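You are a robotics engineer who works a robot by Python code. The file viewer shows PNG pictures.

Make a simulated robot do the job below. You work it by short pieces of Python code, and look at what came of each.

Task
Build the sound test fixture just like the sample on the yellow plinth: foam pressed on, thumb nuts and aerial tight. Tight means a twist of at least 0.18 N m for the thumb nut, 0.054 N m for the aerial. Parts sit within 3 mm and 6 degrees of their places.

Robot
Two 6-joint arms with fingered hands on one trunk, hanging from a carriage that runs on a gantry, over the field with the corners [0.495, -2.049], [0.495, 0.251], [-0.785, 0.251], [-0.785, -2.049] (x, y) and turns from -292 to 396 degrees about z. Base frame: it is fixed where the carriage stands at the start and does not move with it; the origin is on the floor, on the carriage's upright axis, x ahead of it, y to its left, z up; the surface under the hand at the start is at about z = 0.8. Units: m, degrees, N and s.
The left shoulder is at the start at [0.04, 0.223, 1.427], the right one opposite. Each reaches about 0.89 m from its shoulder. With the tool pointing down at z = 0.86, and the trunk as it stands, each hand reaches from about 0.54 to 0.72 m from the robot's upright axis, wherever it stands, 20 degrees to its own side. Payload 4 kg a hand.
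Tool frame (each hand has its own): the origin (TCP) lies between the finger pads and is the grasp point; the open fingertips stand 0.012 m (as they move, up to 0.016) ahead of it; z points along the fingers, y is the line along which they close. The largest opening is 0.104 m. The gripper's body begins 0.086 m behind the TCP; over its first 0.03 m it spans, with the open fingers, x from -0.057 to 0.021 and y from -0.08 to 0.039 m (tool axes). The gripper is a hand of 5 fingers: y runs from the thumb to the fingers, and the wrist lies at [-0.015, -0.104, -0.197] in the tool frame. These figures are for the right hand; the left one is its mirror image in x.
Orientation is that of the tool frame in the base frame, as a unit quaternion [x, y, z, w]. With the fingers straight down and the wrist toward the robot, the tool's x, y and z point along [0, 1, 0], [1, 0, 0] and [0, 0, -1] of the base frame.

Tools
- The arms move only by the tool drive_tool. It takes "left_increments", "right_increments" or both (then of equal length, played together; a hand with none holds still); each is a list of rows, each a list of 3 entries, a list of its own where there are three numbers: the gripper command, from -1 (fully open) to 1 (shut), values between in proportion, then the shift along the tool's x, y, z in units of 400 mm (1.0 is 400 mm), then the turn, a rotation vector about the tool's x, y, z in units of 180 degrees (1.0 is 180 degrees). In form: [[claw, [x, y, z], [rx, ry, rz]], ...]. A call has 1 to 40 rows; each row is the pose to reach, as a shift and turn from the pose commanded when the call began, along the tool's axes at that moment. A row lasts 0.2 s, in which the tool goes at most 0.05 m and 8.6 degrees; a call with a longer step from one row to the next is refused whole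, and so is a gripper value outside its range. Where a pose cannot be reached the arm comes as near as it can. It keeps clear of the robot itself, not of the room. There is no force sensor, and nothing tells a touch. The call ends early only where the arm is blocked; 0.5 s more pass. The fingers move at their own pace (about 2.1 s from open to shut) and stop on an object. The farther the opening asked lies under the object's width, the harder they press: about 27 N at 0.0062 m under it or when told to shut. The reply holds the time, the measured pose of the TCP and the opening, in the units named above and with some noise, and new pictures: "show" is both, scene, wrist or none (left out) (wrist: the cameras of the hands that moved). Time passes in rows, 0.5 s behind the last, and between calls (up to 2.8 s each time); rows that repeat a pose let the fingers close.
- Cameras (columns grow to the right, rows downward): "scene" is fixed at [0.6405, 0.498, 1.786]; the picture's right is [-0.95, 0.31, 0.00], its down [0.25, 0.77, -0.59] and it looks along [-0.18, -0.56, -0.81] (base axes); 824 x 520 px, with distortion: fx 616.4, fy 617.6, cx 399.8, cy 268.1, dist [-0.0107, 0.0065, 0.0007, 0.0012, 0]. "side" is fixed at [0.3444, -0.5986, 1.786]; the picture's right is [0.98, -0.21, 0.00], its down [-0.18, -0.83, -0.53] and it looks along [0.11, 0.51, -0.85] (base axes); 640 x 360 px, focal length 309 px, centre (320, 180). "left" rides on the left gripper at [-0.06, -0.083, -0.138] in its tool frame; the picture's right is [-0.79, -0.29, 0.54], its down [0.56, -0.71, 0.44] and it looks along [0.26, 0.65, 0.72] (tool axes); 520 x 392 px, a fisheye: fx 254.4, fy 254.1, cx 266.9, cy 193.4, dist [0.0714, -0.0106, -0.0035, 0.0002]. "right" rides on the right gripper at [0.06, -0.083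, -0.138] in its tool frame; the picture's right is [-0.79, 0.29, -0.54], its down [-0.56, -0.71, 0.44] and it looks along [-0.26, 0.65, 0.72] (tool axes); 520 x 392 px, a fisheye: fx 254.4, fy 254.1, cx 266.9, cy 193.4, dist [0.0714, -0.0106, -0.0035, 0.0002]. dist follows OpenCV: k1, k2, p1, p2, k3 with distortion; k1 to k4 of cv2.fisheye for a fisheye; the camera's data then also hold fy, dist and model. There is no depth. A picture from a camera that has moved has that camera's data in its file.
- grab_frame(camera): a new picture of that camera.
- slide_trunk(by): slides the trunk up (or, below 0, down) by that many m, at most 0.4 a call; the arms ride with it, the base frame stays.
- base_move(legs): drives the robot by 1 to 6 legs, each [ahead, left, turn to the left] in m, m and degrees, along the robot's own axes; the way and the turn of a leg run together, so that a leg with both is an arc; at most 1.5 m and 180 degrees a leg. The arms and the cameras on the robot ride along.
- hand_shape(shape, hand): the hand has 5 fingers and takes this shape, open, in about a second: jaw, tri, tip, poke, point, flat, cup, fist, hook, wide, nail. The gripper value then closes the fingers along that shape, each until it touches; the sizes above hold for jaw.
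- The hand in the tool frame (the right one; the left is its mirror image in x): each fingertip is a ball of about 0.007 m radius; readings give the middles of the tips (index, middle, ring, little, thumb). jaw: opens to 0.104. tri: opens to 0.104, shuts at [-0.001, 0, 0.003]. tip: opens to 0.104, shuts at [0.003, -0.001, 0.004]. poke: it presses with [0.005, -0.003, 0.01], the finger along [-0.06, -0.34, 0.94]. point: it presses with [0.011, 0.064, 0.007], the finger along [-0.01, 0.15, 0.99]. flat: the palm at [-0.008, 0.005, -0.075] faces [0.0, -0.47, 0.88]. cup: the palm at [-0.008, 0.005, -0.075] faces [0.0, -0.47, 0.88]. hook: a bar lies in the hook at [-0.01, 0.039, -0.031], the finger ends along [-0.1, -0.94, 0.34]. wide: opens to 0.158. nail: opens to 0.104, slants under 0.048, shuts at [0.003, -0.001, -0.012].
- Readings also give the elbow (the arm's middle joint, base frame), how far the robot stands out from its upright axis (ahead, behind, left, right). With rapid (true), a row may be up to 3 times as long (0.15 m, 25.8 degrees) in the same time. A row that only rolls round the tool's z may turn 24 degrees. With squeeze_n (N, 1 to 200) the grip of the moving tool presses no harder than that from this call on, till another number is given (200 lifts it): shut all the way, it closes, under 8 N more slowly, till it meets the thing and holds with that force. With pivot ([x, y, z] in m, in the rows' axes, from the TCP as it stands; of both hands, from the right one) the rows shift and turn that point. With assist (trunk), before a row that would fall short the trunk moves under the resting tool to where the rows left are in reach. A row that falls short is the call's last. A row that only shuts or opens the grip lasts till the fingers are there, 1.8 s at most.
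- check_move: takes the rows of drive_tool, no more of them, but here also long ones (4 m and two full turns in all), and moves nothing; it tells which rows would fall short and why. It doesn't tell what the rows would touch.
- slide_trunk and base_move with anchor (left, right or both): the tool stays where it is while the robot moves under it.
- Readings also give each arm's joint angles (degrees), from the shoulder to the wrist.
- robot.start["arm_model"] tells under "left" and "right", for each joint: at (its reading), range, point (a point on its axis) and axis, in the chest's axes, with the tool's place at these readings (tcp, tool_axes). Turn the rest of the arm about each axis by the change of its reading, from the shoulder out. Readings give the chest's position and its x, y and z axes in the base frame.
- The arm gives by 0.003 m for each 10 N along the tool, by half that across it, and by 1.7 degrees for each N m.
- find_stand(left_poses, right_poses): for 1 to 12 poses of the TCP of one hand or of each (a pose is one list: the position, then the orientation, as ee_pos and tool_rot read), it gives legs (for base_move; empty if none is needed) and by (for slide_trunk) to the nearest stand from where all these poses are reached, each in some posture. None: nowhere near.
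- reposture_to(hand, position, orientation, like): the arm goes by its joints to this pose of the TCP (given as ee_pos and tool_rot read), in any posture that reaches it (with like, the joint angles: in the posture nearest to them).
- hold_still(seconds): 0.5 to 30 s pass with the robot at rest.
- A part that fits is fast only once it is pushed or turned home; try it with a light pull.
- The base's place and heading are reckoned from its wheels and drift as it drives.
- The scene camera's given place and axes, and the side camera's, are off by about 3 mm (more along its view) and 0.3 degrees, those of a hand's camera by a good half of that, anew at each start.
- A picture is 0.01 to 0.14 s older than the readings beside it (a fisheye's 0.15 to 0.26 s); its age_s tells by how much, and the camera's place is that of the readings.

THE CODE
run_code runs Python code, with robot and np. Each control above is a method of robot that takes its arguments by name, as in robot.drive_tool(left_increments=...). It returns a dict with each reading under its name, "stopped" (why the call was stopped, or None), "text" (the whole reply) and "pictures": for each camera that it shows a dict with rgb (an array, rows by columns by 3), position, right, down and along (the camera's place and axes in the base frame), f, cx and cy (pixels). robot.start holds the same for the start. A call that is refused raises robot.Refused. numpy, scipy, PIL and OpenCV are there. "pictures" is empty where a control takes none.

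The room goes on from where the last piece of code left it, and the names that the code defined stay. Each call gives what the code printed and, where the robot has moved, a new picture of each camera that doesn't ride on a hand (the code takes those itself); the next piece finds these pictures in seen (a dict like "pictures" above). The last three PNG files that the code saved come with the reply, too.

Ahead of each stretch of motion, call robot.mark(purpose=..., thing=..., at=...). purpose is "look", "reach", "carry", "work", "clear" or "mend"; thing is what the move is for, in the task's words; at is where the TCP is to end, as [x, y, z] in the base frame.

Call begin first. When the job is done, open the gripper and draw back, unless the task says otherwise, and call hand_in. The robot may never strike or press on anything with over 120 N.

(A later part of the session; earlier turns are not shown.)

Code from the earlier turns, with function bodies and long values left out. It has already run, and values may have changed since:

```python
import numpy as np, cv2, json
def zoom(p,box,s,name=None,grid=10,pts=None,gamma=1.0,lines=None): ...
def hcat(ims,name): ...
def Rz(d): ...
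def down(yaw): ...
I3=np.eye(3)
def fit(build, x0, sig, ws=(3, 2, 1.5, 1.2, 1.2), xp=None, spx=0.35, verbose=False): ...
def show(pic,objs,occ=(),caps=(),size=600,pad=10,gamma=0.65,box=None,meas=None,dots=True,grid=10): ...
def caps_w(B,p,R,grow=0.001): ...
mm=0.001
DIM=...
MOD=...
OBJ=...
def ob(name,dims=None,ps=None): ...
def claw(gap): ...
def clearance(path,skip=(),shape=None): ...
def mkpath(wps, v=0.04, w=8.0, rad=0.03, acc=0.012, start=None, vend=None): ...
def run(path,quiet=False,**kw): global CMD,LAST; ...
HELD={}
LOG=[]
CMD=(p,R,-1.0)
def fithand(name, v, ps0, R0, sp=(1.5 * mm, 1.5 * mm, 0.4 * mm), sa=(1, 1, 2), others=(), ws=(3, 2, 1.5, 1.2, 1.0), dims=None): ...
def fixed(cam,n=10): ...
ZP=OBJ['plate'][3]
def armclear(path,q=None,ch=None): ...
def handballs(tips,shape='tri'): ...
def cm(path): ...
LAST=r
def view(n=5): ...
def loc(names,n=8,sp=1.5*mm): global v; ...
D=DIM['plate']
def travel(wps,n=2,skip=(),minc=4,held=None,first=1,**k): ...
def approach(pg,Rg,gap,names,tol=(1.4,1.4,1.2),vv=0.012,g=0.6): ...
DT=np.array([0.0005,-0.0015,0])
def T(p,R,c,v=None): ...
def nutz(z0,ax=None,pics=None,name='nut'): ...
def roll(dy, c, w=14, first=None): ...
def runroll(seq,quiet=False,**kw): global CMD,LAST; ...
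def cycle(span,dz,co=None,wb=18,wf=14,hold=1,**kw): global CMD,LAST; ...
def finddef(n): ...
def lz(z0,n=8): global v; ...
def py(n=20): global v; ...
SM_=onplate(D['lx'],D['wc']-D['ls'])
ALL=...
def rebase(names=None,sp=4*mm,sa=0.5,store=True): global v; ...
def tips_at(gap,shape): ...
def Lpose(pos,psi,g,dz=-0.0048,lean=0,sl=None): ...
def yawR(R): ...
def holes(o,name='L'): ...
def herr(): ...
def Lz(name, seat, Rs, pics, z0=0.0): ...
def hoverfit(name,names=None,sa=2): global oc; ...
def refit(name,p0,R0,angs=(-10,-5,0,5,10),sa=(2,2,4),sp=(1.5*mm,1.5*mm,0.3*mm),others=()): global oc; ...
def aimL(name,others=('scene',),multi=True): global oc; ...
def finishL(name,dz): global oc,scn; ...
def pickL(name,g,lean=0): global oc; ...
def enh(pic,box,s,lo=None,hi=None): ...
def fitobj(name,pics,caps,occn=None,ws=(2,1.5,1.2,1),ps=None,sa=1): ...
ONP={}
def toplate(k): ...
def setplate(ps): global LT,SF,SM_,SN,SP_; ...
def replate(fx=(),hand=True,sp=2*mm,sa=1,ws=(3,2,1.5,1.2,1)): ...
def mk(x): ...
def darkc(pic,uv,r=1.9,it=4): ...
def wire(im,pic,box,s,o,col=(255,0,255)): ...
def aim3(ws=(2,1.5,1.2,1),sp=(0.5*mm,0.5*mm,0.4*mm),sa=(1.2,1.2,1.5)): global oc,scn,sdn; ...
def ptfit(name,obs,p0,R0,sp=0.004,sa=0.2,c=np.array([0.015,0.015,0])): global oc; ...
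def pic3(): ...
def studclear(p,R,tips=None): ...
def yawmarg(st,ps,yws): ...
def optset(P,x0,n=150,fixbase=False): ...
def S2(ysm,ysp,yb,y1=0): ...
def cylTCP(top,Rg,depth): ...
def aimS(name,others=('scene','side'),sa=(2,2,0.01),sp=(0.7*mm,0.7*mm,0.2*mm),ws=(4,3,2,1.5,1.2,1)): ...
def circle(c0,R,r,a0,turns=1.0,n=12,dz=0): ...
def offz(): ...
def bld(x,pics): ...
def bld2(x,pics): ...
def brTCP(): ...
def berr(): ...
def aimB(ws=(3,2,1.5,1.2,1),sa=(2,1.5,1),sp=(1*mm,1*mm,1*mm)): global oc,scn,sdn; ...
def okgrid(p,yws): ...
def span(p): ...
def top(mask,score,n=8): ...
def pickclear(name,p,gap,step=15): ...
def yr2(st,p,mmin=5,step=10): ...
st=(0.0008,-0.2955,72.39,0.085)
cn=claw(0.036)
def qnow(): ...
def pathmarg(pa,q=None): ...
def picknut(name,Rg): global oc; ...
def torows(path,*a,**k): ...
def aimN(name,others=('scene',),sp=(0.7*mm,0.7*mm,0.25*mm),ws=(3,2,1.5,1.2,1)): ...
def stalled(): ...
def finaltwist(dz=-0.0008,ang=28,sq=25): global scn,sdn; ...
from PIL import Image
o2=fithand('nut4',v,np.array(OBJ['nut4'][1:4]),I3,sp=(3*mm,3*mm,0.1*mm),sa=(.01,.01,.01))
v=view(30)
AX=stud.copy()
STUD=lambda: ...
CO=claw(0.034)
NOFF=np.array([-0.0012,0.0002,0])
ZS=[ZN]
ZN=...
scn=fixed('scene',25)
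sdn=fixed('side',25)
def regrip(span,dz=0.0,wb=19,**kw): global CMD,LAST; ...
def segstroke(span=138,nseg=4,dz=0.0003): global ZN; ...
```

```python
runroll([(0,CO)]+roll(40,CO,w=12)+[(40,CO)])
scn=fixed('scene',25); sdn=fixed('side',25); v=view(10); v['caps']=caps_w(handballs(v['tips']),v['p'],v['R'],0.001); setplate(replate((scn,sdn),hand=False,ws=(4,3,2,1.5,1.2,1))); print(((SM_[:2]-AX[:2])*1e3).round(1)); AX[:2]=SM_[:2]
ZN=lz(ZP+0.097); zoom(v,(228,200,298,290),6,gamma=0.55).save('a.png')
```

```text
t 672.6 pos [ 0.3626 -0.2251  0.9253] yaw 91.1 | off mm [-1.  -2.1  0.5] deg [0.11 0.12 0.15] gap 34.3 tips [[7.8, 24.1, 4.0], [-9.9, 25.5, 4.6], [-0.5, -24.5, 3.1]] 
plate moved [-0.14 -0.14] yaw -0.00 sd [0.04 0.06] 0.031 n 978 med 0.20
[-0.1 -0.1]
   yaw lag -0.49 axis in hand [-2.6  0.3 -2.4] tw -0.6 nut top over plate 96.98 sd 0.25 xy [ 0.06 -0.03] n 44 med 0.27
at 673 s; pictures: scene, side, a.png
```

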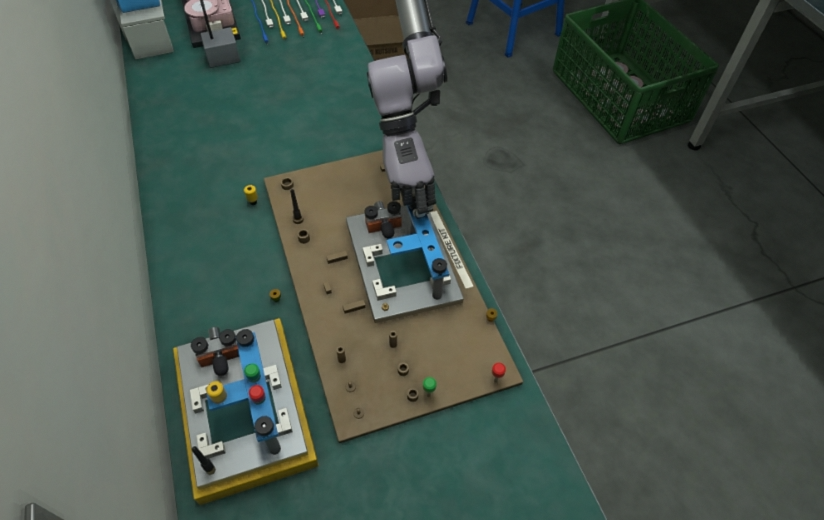

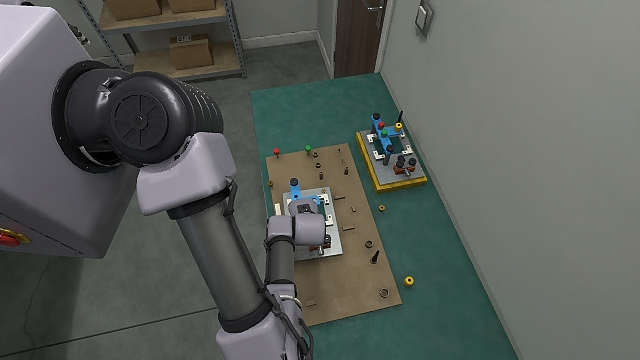

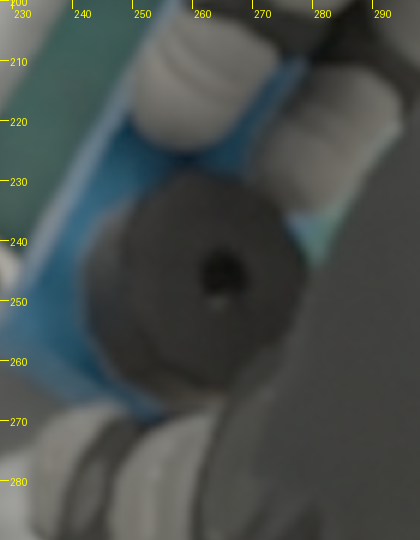

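```python
ims=[py()]
sh=CMD[1]@np.array([-0.0014,0.0002,-0.0006]); w=(CMD[0]+sh,CMD[1],CMD[2]); run([w,(w[0],w[1],1),(w[0],w[1],1)],quiet=True,squeeze_n=25); ims.append(py())
ang=32; runroll(roll(-ang,1,w=7)+[(-ang,1)]*2); scn=fixed('scene',20); sdn=fixed('side',20); setplate(replate((scn,sdn),hand=False,ws=(4,3,2,1.5,1.2,1))); AX[:2]=SM_[:2]; ims.append(py()); py()
hcat(ims,'a.png')
```

```text
lag cam -0.50 enc 0.17 axis [-2.6  0.3] tips [[7.8, 24.1, 4.0], [-9.9, 25.5, 4.6], [-0.5, -24.5, 3.1]]
lag cam 0.09 enc 0.12 axis [-1.8  0.6] tips [[7.3, 16.9, 3.7], [-9.7, 17.5, 2.9], [-0.5, -15.9, 3.0]]
t 676.3 pos [ 0.3606 -0.2203  0.9255] yaw 59.3 | off mm [-3.7  1.4  0.1] deg [0.2  0.3  0.26] gap 16.8 tips [[6.5, 12.9, 3.7], [-9.7, 18.1, 2.7], [-0.6, -15.3, 2.3]] 
plate moved [0.04 0.01] yaw 0.01 sd [0.04 0.05] 0.03 n 1061 med 0.20
lag cam 0.26 enc 0.14 axis [-5.2 -0.4] tips [[6.5, 12.9, 3.7], [-9.7, 18.1, 2.7], [-0.6, -15.3, 2.3]]
lag cam 0.26 enc 0.14 axis [-5.2 -0.4] tips [[6.5, 12.9, 3.7], [-9.7, 18.1, 2.7], [-0.6, -15.3, 2.3]]
at 676 s; pictures: scene, side, a.png
```

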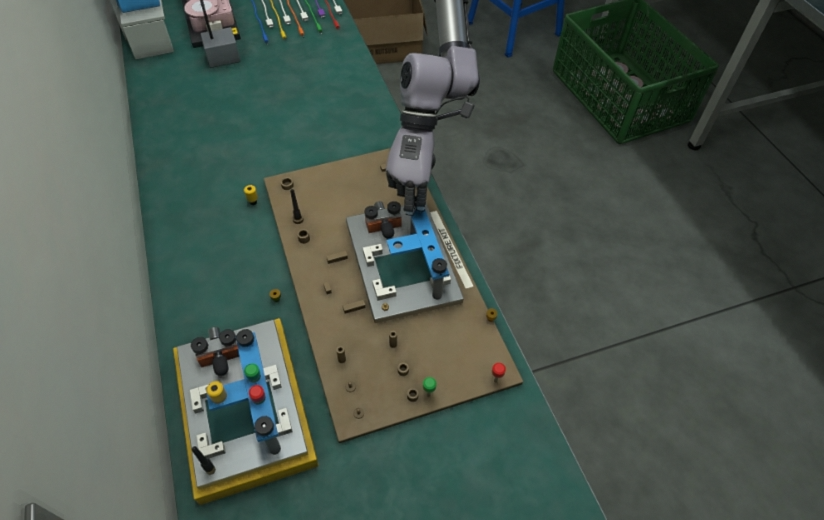

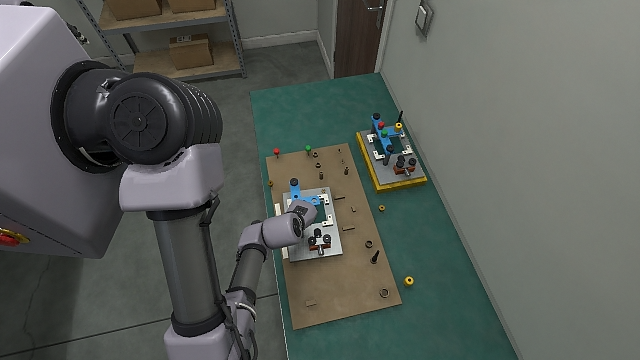

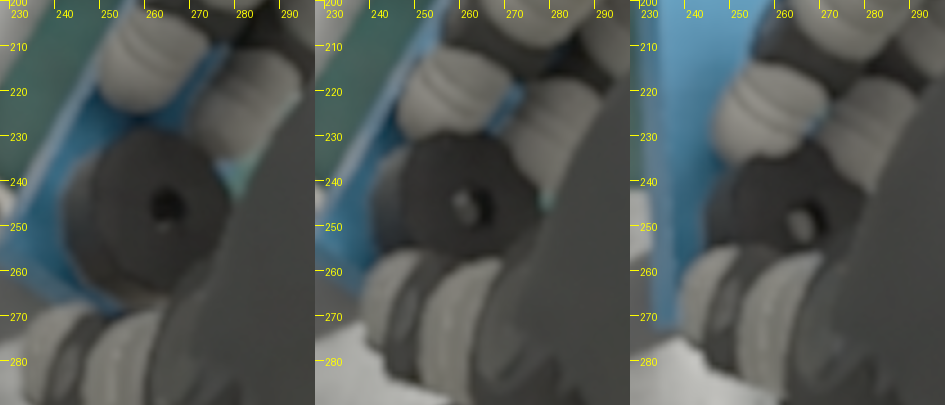

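```python
runroll([(-3,1),(-6,1),(-6,1),(-6,1)]); ims=[py()]; py()
scn=fixed('scene',20); sdn=fixed('side',20); setplate(replate((scn,sdn),hand=False,ws=(4,3,2,1.5,1.2,1))); AX[:2]=SM_[:2]
runroll([(0,claw(0.036))]*2); ims.append(py()); py(); nutz(ZP+0.097); hcat(ims,'a.png')
```

```text
t 677.2 pos [ 0.3605 -0.2198  0.9255] yaw 53.2 | off mm [-3.7  1.6  0.1] deg [0.18 0.18 0.17] gap 16.8 tips [[7.5, 11.6, 2.5], [-9.7, 18.1, 2.7], [-0.6, -14.8, 1.9]] 
lag cam 0.21 enc 0.08 axis [-5.4 -0.2] tips [[7.5, 11.6, 2.5], [-9.7, 18.1, 2.7], [-0.6, -14.8, 1.9]]
lag cam 0.21 enc 0.08 axis [-5.4 -0.2] tips [[7.5, 11.6, 2.5], [-9.7, 18.1, 2.7], [-0.6, -14.8, 1.9]]
plate moved [ 0.12 -0.04] yaw 0.05 sd [0.04 0.05] 0.029 n 1242 med 0.20
t 678.9 pos [ 0.3646 -0.2219  0.9284] yaw 52.9 | off mm [ 0.4 -0.5  3. ] deg [-0.07  0.15 -0.09] gap 34.3 tips [[7.9, 25.0, 4.0], [-10.2, 24.5, 3.8], [-0.3, -25.7, 3.1]] 
lag cam -0.14 enc -0.20 axis [-1.  -0.6] tips [[7.9, 25.0, 4.0], [-10.2, 24.5, 3.8], [-0.3, -25.7, 3.1]]
lag cam -0.14 enc -0.20 axis [-1.  -0.6] tips [[7.9, 25.0, 4.0], [-10.2, 24.5, 3.8], [-0.3, -25.7, 3.1]]
nut top over plate 97.63 sd 0.24 xy [ 0.02 -0.01] n 46 med 0.30
at 679 s; pictures: scene, side, a.png
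```

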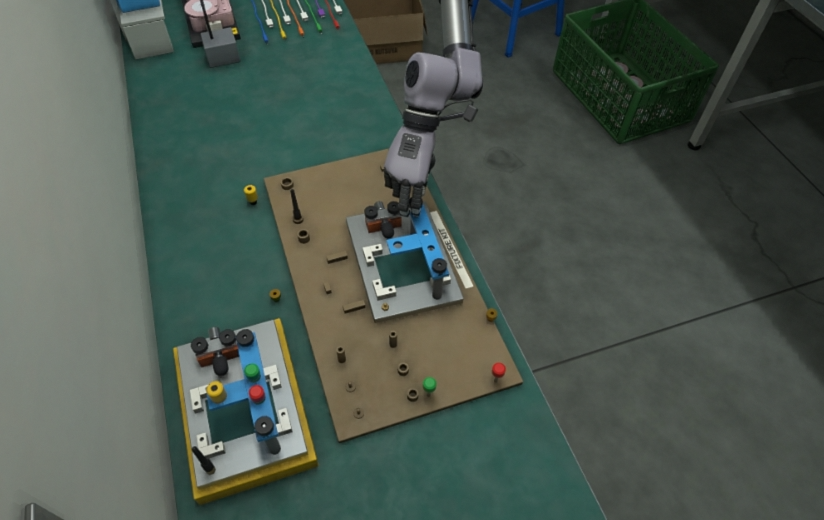

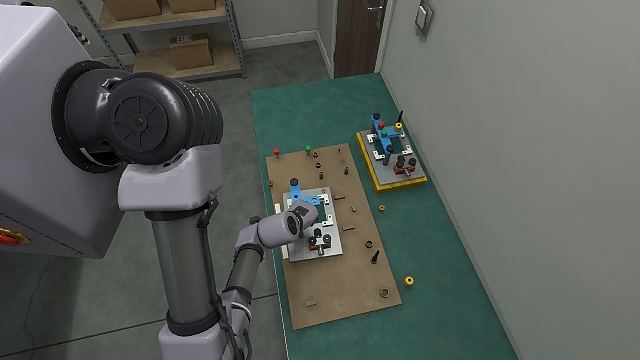

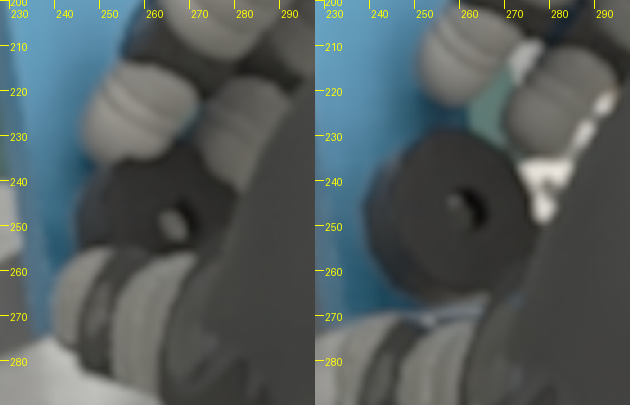

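```python
runroll(roll(36,claw(0.035),w=12)+[(36,claw(0.035))],quiet=True); ims=[py()]
a=v['R'].T@(np.r_[AX[:2],ZP+0.0972]-v['p']); print((a*1e3).round(1))
sh=CMD[1]@((a-np.array([0.0004,0,-0.0015]))*[0.9,0.8,0.5]); print(sh*1e3)
w=(CMD[0]+sh,CMD[1],CMD[2]); run([w,(w[0],w[1],1),(w[0],w[1],1)],quiet=True,squeeze_n=200); ims.append(py())
ang=32; runroll(roll(-ang,1,w=7)+[(-ang,1)]*2); scn=fixed('scene',20); sdn=fixed('side',20); setplate(replate((scn,sdn),hand=False,ws=(4,3,2,1.5,1.2,1))); AX[:2]=SM_[:2]; ims.append(py())
runroll([(0,claw(0.036))]*2); ims.append(py()); nutz(ZP+0.097); hcat(ims,'a.png')
```

```text
lag cam -0.44 enc -0.08 axis [-1.3 -0.2] tips [[7.9, 25.0, 4.0], [-10.0, 24.4, 4.2], [-0.3, -25.7, 3.1]]
[-1.3 -0.2  0.2]
[ 1.5376 -0.2055 -0.87  ]
lag cam -0.10 enc -0.15 axis [-1.2  0.1] tips [[7.1, 17.3, 4.5], [-10.0, 16.3, 4.0], [0.7, -15.9, 2.9]]
t 684.6 pos [ 0.3662 -0.2222  0.9262] yaw 57.5 | off mm [ 0.4 -0.4  1.7] deg [0.21 0.3  0.48] gap 15.4 tips [[6.7, 14.3, 2.4], [-10.5, 15.4, 2.6], [-3.2, -16.9, 2.8]] 
plate moved [ 0.01 -0.01] yaw 0.01 sd [0.04 0.05] 0.031 n 1075 med 0.20
lag cam 0.34 enc 0.29 axis [-0.4 -1.2] tips [[6.7, 14.3, 2.4], [-10.5, 15.4, 2.6], [-3.2, -16.9, 2.8]]
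t 686.3 pos [ 0.3666 -0.2225  0.9268] yaw 56.9 | off mm [ 0.8 -0.7  2.3] deg [ 0.13  0.44 -0.1 ] gap 37.7 tips [[7.9, 24.9, 4.0], [-10.4, 24.8, 3.7], [1.0, -25.8, 3.5]] 
lag cam -0.08 enc -0.10 axis [ 0.6 -2.1] tips [[7.9, 24.9, 4.0], [-10.4, 24.8, 3.7], [1.0, -25.8, 3.5]]
nut top over plate 97.82 sd 0.24 xy [-0.02  0.07] n 46 med 0.27
at 686 s; pictures: scene, side, a.png
```

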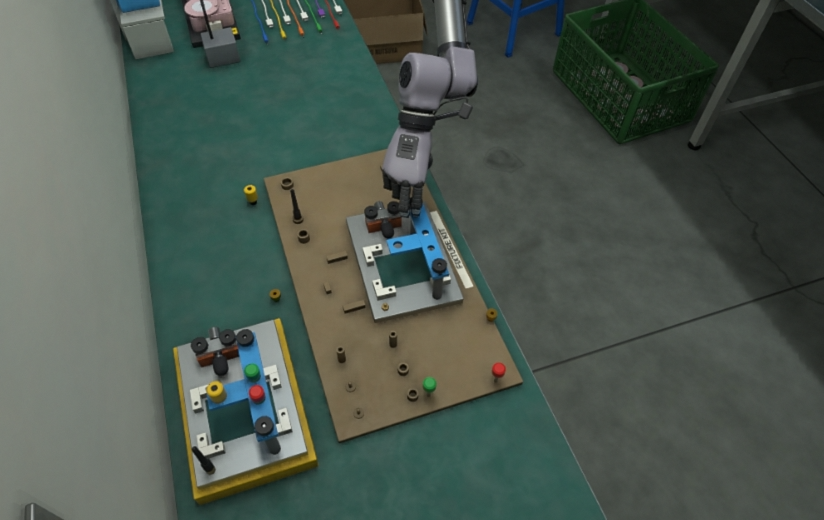

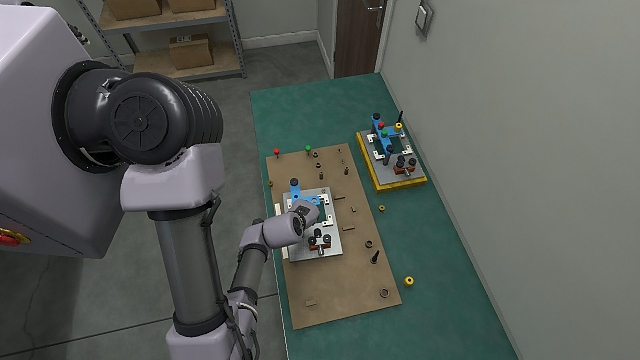

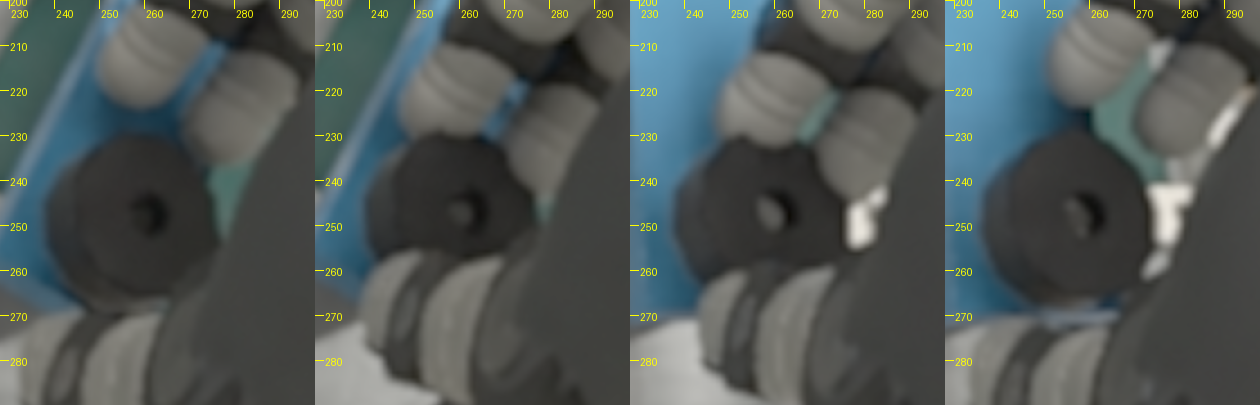

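```python
HELD.pop('nut4'); ONP['nut4']=(np.array([D['lx'],D['wc']-D['ls'],0.0971]),0); setplate(OBJ['plate'][1:]); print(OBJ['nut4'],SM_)
for k in ['bush1','bush2','green','red','yel','aer','bridge']:
    t=OBJ[k][0]; print(k,[OBJ[k][0]]+np.round(np.array(OBJ[k][1:],float),4).tolist(),{a:round(float(b)*1e3,1) for a,b in DIM[t].items()})
    print('   ',[{a:(np.round(np.array(b,float)*1e3,1).tolist() if not isinstance(b,str) else b) for a,b in p.items()} for p in MOD[t](DIM[t])])
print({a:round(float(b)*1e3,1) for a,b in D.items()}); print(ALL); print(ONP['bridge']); print(finddef('setplate')); print(finddef('aimB'))
scn=fixed('scene',40); sdn=fixed('side',40)
hcat([zoom(scn,(180,320,300,480),5.5,gamma=0.7),zoom(sdn,(355,100,425,185),10,gamma=0.7)],'a.png')
```

```text
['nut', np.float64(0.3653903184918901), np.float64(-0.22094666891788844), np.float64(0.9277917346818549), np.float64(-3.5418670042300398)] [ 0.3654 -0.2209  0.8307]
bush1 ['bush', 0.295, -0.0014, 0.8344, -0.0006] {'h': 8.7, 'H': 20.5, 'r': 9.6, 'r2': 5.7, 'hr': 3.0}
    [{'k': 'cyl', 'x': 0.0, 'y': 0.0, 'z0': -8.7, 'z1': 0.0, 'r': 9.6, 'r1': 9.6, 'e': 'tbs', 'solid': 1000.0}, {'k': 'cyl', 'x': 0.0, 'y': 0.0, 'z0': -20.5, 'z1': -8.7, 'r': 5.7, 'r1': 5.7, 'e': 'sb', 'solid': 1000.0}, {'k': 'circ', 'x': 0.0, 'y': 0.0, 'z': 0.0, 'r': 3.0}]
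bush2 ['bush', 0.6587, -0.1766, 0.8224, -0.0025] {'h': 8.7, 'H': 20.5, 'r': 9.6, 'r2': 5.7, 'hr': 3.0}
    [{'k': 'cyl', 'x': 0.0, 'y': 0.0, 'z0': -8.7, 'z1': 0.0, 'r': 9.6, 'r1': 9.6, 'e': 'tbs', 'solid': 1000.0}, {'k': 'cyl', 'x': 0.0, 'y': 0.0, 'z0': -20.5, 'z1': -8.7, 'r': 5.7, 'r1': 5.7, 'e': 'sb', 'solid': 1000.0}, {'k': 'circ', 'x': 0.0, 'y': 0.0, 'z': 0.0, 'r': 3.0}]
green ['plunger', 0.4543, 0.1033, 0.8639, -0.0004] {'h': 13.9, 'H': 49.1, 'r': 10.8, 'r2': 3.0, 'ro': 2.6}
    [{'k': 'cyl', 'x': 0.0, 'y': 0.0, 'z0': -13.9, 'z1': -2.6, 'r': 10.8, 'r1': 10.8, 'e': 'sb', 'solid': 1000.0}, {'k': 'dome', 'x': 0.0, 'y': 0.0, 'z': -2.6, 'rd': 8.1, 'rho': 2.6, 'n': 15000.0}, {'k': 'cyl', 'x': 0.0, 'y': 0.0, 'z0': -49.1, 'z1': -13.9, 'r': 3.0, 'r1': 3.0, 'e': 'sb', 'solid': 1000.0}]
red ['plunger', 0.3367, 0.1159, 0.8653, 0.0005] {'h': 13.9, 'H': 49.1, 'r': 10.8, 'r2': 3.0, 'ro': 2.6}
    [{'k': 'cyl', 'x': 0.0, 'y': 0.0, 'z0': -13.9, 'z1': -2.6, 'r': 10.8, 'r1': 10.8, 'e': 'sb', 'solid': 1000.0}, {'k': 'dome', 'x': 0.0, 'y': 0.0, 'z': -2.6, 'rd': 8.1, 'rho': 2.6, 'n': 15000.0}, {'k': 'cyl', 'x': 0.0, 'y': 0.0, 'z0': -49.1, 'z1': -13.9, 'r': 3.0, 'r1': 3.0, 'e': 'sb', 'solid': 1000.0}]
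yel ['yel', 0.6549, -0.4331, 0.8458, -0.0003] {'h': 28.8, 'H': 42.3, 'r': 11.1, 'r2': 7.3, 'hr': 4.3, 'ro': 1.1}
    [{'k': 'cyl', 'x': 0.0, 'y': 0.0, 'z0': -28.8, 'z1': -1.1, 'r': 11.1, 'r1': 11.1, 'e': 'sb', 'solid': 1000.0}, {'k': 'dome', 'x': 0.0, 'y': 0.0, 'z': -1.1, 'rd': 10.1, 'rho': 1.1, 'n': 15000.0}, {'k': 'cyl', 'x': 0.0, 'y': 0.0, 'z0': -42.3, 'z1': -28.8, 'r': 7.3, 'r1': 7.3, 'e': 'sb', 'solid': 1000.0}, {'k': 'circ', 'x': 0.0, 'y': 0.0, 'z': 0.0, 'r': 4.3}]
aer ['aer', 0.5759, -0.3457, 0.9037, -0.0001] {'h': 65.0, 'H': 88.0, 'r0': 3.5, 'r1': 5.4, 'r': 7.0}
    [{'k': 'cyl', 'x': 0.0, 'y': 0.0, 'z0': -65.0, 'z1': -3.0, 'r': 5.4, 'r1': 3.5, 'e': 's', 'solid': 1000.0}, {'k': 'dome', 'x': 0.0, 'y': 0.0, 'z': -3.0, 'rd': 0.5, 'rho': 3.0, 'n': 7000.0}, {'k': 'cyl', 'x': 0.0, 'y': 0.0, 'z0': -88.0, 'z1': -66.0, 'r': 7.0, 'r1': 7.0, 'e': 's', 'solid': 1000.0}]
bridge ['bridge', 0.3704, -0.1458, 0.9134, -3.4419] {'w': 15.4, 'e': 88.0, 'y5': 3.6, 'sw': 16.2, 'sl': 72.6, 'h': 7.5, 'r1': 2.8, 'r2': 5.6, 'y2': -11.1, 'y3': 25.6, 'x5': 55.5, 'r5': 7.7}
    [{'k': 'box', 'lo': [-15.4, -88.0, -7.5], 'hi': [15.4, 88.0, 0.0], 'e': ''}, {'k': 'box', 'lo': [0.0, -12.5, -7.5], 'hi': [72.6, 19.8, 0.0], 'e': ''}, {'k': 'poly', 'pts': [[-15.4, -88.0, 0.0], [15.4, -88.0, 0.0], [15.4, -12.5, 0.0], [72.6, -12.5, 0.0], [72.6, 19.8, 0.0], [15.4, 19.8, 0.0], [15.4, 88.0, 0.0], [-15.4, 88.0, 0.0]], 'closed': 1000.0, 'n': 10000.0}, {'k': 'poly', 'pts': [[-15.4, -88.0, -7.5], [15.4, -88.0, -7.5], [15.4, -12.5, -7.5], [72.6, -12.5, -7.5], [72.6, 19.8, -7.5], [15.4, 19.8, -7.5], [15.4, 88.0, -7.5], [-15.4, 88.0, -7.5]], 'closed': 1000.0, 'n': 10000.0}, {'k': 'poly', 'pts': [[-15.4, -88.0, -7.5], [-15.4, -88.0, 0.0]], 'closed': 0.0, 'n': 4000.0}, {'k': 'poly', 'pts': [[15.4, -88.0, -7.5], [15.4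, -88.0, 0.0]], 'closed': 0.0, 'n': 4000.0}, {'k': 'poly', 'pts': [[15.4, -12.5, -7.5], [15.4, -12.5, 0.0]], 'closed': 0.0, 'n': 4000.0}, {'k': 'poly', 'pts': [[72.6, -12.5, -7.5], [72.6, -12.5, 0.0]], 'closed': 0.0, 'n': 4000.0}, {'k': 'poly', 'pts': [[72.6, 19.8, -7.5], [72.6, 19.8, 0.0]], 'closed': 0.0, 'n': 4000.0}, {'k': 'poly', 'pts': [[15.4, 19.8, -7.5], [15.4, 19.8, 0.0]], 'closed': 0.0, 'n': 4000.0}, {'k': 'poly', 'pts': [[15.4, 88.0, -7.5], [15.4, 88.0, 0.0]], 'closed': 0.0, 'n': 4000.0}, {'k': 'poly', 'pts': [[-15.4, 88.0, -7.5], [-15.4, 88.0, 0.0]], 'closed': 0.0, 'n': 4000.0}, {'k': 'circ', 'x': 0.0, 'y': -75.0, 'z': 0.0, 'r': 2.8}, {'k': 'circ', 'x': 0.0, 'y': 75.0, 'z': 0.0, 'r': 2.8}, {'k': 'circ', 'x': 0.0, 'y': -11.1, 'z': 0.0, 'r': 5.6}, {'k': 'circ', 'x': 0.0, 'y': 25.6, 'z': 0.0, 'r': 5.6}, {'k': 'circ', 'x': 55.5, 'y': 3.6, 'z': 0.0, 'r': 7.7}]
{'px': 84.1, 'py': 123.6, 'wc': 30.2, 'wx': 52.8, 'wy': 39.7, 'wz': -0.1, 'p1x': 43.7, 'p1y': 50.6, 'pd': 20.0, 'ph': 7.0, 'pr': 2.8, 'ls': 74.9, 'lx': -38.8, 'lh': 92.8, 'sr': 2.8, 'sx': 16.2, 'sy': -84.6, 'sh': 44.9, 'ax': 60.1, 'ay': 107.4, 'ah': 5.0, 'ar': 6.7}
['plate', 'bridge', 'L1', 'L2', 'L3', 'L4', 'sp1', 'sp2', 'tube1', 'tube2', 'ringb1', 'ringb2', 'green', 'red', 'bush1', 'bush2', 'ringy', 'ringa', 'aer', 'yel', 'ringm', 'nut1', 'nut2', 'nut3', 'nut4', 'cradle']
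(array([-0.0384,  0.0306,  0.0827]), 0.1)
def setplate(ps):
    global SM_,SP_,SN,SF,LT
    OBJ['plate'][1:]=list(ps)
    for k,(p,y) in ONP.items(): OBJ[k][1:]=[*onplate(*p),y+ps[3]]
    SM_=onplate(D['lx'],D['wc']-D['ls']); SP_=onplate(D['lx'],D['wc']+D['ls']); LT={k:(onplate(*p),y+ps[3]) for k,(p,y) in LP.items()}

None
at 686 s; pictures: a.png
```

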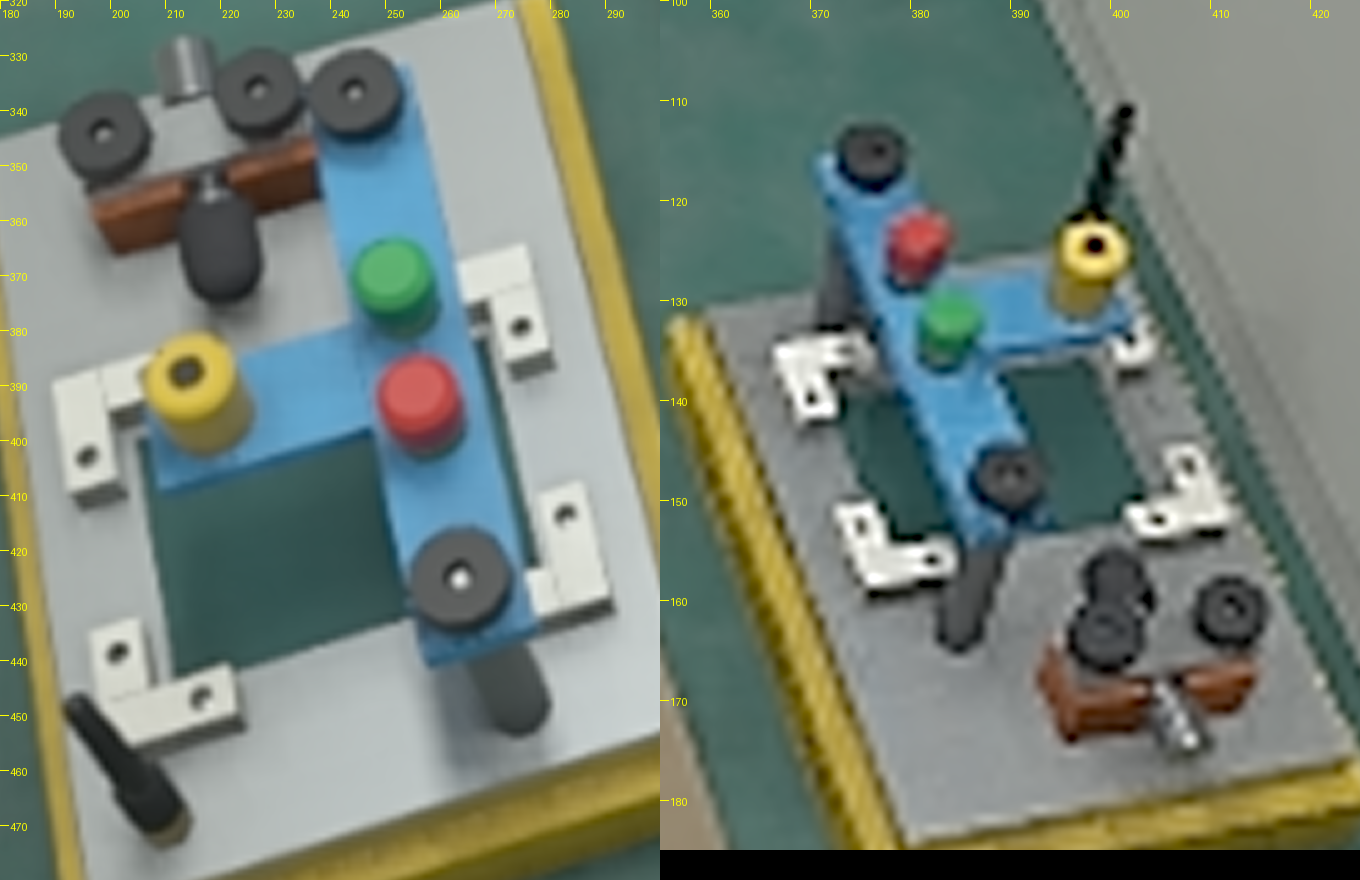

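```python
def onbridge(x,y,z=0):
    b=OBJ['bridge']; return np.array(b[1:4],float)+Rz(b[4])@np.array([x,y,z])
B_=DIM['bridge']; H2=lambda:onbridge(0,B_['y2']); H3=lambda:onbridge(0,B_['y3']); H5=lambda:onbridge(B_['x5'],B_['y5'])
print(H2(),H3(),H5())
for nm,p in (('h2',H2()+[0,0,0.012]),('h3',H3()+[0,0,0.012]),('h2u',H2()+[0,0,0.06]),('h3u',H3()+[0,0,0.06]),('h5',H5()+[0,0,0.03])): print(nm,yr2(st,p))
OFFP=np.array([0.8,-0.3,-2.0])*mm; OFFR=I3; cb=claw(0.031)
for yw in (0,20,40,57):
    Rg=down(yw); pg=cylTCP(OBJ['bush2'][1:4],Rg,0.003)
    wps=[(CMD[0]+[0,0,0.028],CMD[1],cn),(np.array([0.50,-0.20,0.95]),down((57+yw)/2),cb),T(pg+[-0.008,0,0.05],Rg,cb),T(pg+[0,0,0.014],Rg,cb,0.012)]
    pa=mkpath(wps,rad=0.03,w=8.3); print(yw,len(pa),pathmarg(pa),cm(pa)[:40],clearance(pa[3:],('bush2',)),armclear(pa)[0])
```

```text
[ 0.3698 -0.1569  0.9134] [ 0.372  -0.1203  0.9134] [ 0.4261 -0.1455  0.9134]
h2 [[32, 192]]
h3 [[42, 192]]
h2u [[42, 192]]
h3u [[42, 192]]
h5 [[-57, 192]]
0 15 (14.7, 11.9, array([ -6.6275,  24.7136,  56.8293, -17.2437, -41.9645,  89.5121])) every row is in reach {'stat': np.float64(16.6), 'nut4': np.float64(32.5), 'bridge': np.float64(36.5)} 55
20 14 (14.7, 10.5, array([-10.7748,  27.3781,  58.5072, -11.5074, -28.1682,  71.7712])) every row is in reach {'stat': np.float64(17.1), 'bridge': np.float64(35.8), 'nut4': np.float64(42.5)} 75
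40 14 (12.3, 8.4, array([-12.6035,  30.4711,  60.1941,  11.1961, -18.342 ,  37.3255])) every row is in reach {'stat': np.float64(19.7), 'bridge': np.float64(34.9), 'nut4': np.float64(44.2)} 98
57 14 (12.9, 12.4, array([-12.4328,  35.141 ,  62.1599,  49.5564, -18.8879,  -9.1905])) every row is in reach {'stat': np.float64(21.7), 'bridge': np.float64(34.3), 'nut4': np.float64(45.7)} 95
at 686 s; pictures: scene, side
```

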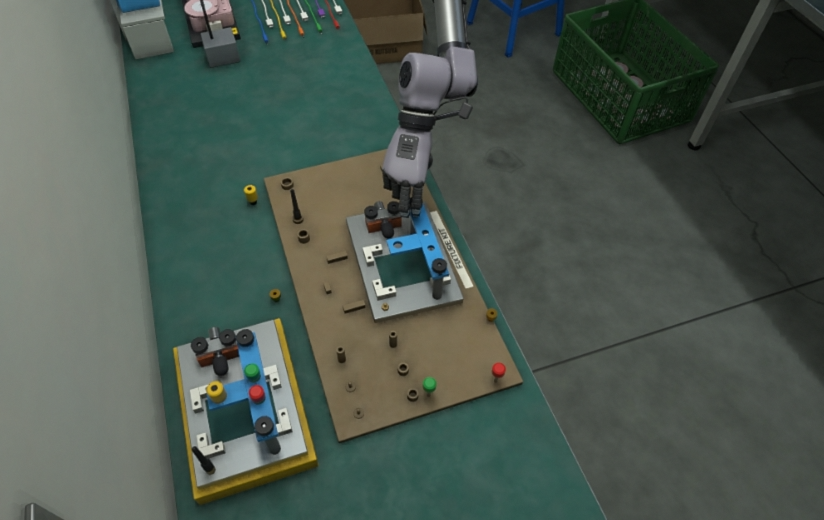

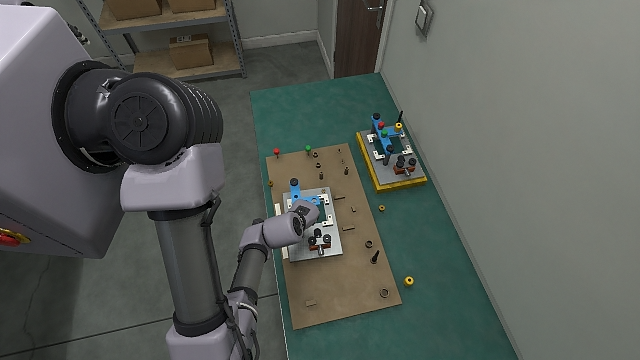

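```python
yw=50; Rg=down(yw); pg=cylTCP(OBJ['bush2'][1:4],Rg,0.003)
wps=[(CMD[0]+[0,0,0.028],CMD[1],cn),(np.array([0.50,-0.20,0.95]),down(53),cb),T(pg+[-0.008,0,0.05],Rg,cb),T(pg+[0,0,0.014],Rg,cb,0.012)]
robot.mark(purpose='reach',thing='bush',at=pg.tolist())
travel(wps,rad=0.03,w=8.3,skip=('bush2',),first=3)
im=hoverfit('bush2',sa=0.01); print((v['p']-pg)*1e3, OBJ['bush2'])
o1=fithand('bush2',v,np.array(OBJ['bush2'][1:4]),I3,sp=(3*mm,3*mm,4*mm),sa=(.01,.01,.01)); print(o1[2], (v['R'].T@(o1[2]-v['p'])*1e3).round(2))
hcat([im,show(v['c'],[ob('bush2')],caps=v['caps'],size=600,pad=25,gamma=0.6)],'a.png')
```

```text
rows 16 every row is in reach hand {'stat': 21.7, 'bridge': 34.6, 'nut4': 45.0} held None arm 95 step 9.0 q [-13.0, 33.0, 62.0, 33.0, -18.0, 11.0]
t 689.6 pos [ 0.6574 -0.1767  0.8363] yaw 49.8 | off mm [ 0.1 -0.3  1.4] deg [-0.21  0.44 -0.24] gap 29.4 tips [[8.0, 23.6, 3.9], [-9.5, 23.3, 4.3], [0.5, -23.0, 2.6]] 
relocal tcp shift [-0.69 -0.64  1.39] [-0.02  0.02  0.4 ] n 97 med 0.32
true [ 0.6565 -0.1744  0.8375] yaw 50.02 OFF [ 2.2 -1.1 -2.6] [ 0.36 -0.4  -0.02]
bush2 shift [0.76 0.36 0.06] rot [-0. -0.  0.] n 55 med 0.39 sd [0.15 0.09 0.2 ] [0.01 0.01 0.01]
[-1.4085  0.8458 14.5842] ['bush', np.float64(0.659452733172816), np.float64(-0.17623320351403496), np.float64(0.8224754242635806), -0.0024535380457979556]
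bush2 shift [-2.63 -0.67  4.52] rot [-0. -0. -0.] n 56 med 0.23 sd [0.58 0.18 0.94] [0.01 0.01 0.01]
[ 0.6568 -0.1769  0.827 ] [-1.9  -1.58 10.52]
at 690 s; pictures: scene, side, a.png
```

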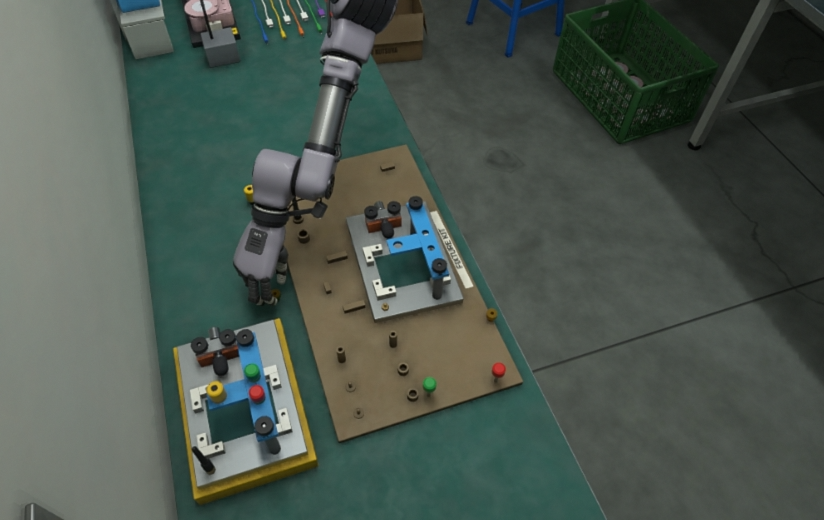

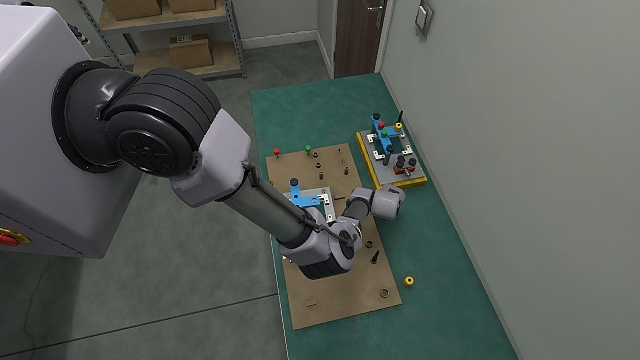

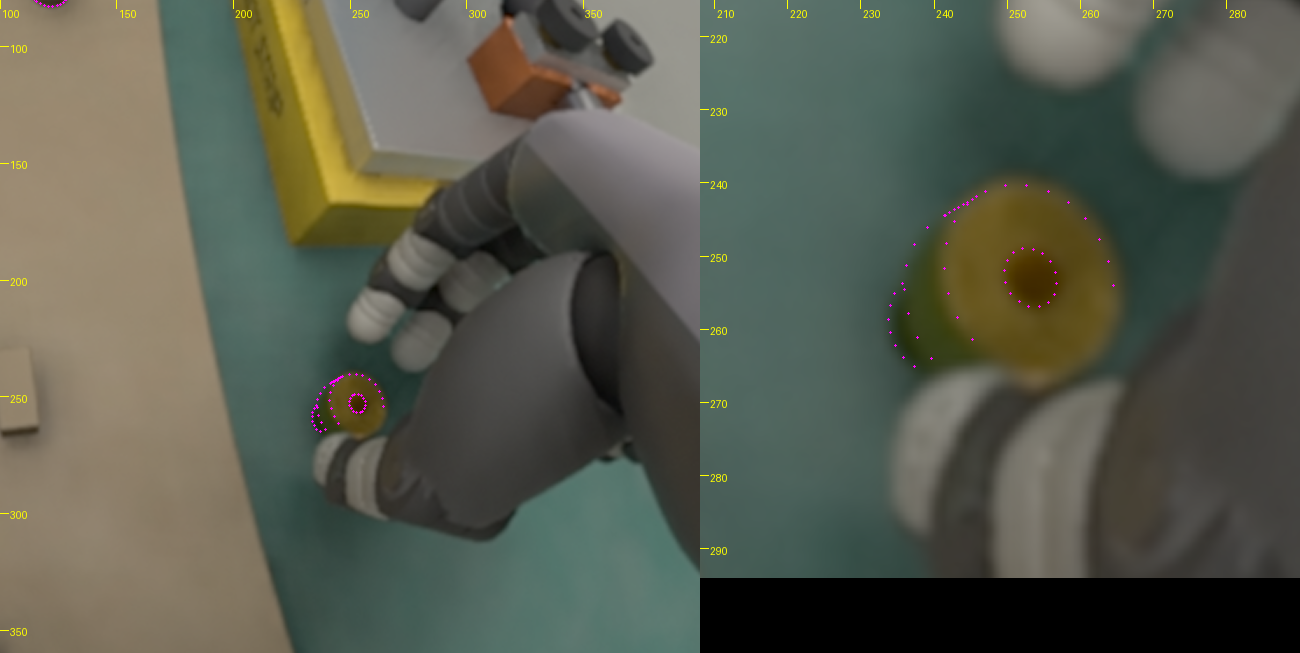

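```python
print(finddef('enh')); print(finddef('fit'))
vv=view(40); scn=fixed('scene',60)
a=vv['rgb'].astype(float)[232:280,222:272]; a=cv2.resize(a,None,fx=14,fy=14,interpolation=cv2.INTER_CUBIC); lo,hi=np.percentile(a,1,axis=(0,1)),np.percentile(a,75,axis=(0,1)); a=np.clip((a-lo)/(hi-lo)*255,0,255).astype(np.uint8)
hcat([Image.fromarray(a),zoom(scn,(480,303,503,328),27,gamma=0.7)],'a.png')
```

```text
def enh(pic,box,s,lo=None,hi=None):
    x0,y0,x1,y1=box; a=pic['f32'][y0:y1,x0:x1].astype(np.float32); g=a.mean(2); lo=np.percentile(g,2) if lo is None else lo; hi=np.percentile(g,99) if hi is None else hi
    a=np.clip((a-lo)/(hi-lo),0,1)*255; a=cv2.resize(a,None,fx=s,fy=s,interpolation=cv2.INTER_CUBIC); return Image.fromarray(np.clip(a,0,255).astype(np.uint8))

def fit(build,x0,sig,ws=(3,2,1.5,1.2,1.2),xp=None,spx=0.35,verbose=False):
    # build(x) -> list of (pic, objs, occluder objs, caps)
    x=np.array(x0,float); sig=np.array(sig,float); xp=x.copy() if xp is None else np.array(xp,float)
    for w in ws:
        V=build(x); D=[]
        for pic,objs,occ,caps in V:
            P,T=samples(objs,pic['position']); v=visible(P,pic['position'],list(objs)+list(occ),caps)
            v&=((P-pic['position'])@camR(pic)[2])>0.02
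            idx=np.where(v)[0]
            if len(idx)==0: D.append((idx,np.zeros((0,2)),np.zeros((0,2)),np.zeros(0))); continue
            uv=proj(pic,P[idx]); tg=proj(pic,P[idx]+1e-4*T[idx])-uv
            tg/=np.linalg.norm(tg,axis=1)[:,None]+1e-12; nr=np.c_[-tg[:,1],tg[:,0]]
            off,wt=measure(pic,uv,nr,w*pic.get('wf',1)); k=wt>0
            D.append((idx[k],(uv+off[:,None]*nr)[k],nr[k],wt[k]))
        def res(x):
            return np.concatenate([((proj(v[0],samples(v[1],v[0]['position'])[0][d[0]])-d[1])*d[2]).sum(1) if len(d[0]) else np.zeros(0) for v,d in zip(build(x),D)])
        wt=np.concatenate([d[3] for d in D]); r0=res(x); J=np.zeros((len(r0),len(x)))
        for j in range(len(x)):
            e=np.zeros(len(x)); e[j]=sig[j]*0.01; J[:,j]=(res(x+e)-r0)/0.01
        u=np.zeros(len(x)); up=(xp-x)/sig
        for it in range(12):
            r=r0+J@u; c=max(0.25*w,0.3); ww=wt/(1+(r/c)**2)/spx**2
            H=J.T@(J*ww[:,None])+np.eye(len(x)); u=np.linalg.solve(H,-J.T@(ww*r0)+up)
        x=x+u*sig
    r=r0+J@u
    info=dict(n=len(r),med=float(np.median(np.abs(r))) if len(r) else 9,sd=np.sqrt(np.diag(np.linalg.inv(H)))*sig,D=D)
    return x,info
at 690 s; pictures: a.png
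```

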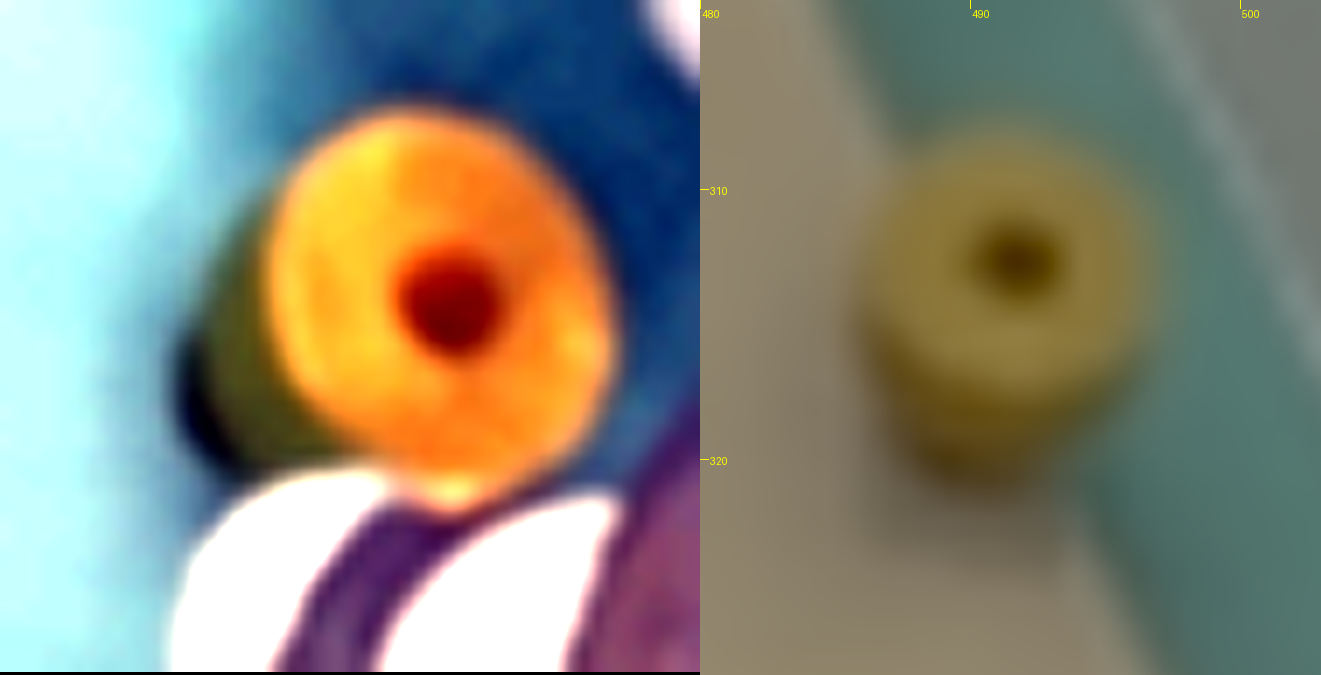

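```python
loc([k for k in ALL if k!='bush2'],30)
d0=dict(DIM['bush']); ks=['r','h','r2','hr']; p0=np.array(OBJ['bush2'][1:4],float); p1=np.array(OBJ['bush1'][1:4],float)
def bld(x):
    d=dict(d0); d.update({k:d0[k]+x[3+i] for i,k in enumerate(ks)}); pr=MOD['bush'](d)
    return [(v['c'],[(pr,I3,p0+x[:3])],[],v['caps'])]
x,inf=fit(bld,np.zeros(7),[2*mm,2*mm,0.3*mm,1*mm,1*mm,0.3*mm,0.5*mm],(2,1.5,1.2,1)); print((x*1e3).round(2),inf['n'],inf['med'],(inf['sd']*1e3).round(2))
im=show(v['c'],bld(x)[0][1],caps=v['caps'],size=600,pad=15,gamma=0.6); im.save('a.png'); print((v['R'].T@(p0+x[:3]-v['p'])*1e3).round(2))
```

```text
relocal tcp shift [-0.67 -0.64  1.37] [-0.03  0.02  0.4 ] n 97 med 0.32
true [ 0.6565 -0.1744  0.8375] yaw 50.02 OFF [ 2.2 -1.1 -2.6] [ 0.36 -0.41 -0.02]
[ 0.16 -0.25  0.02  0.57 -0.57  0.18 -0.03] 55 0.17041965457786548 [0.21 0.1  0.3  0.09 0.51 0.13 0.09]
[-3.75  0.57 14.98]
at 690 s; pictures: a.png
```

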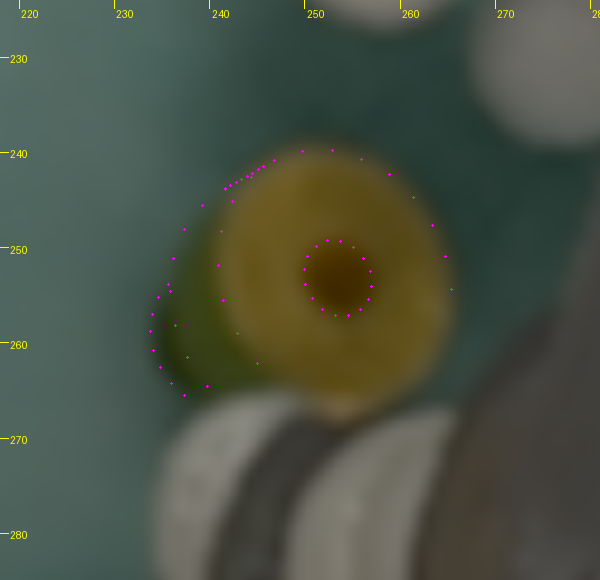

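```python
DIM['bush'].update(r=0.01005,h=0.0082); OBJ['bush2'][1:4]=list(p0+x[:3])
pg=cylTCP(OBJ['bush2'][1:4],Rg,0.0032)
approach(pg,Rg,0.031,[k for k in ALL if k!='bush2'],vv=0.006)
o1=fithand('bush2',v,np.array(OBJ['bush2'][1:4]),I3,sp=(1.5*mm,1.5*mm,0.3*mm),sa=(.01,.01,.01)); print((v['R'].T@(o1[2]-v['p'])*1e3).round(2))
o2=fithand('bush2',v,np.array(OBJ['bush2'][1:4]),I3,sp=(3*mm,3*mm,3*mm),sa=(.01,.01,.01)); print((v['R'].T@(o2[2]-v['p'])*1e3).round(2))
show(v['c'],[o1],caps=v['caps'],size=600,pad=25,gamma=0.6).save('a.png')
```

```text
clear {'bush2': 5.3, 'stat': 9.8, 'ringy': 91.3}
relocal tcp shift [ 0.9   2.58 -3.22] [-0.    0.01 -0.04] n 52 med 0.18
true [ 0.6586 -0.1714  0.8178] yaw 49.76 OFF [ 2.4 -4.9  2.4] [ 0.17 -0.1   0.22]
error [-0.2  3.7 -5. ]
Traceback (most recent call last):
  File "code257", line 3, in <module>
    approach(pg,Rg,0.031,[k for k in ALL if k!='bush2'],vv=0.006)
    ~~~~~~~~^^^^^^^^^^^^^^^^^^^^^^^^^^^^^^^^^^^^^^^^^^^^^^^^^^^^^
  File "code84", line 7, in approach
    assert np.abs(e).max()<0.0035 and e[2]<0.0025,'touching something?'
           ^^^^^^^^^^^^^^^^^^^^^^^^^^^^^^^^^^^^^^
AssertionError: touching something?
at 691 s; pictures: scene, side
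```

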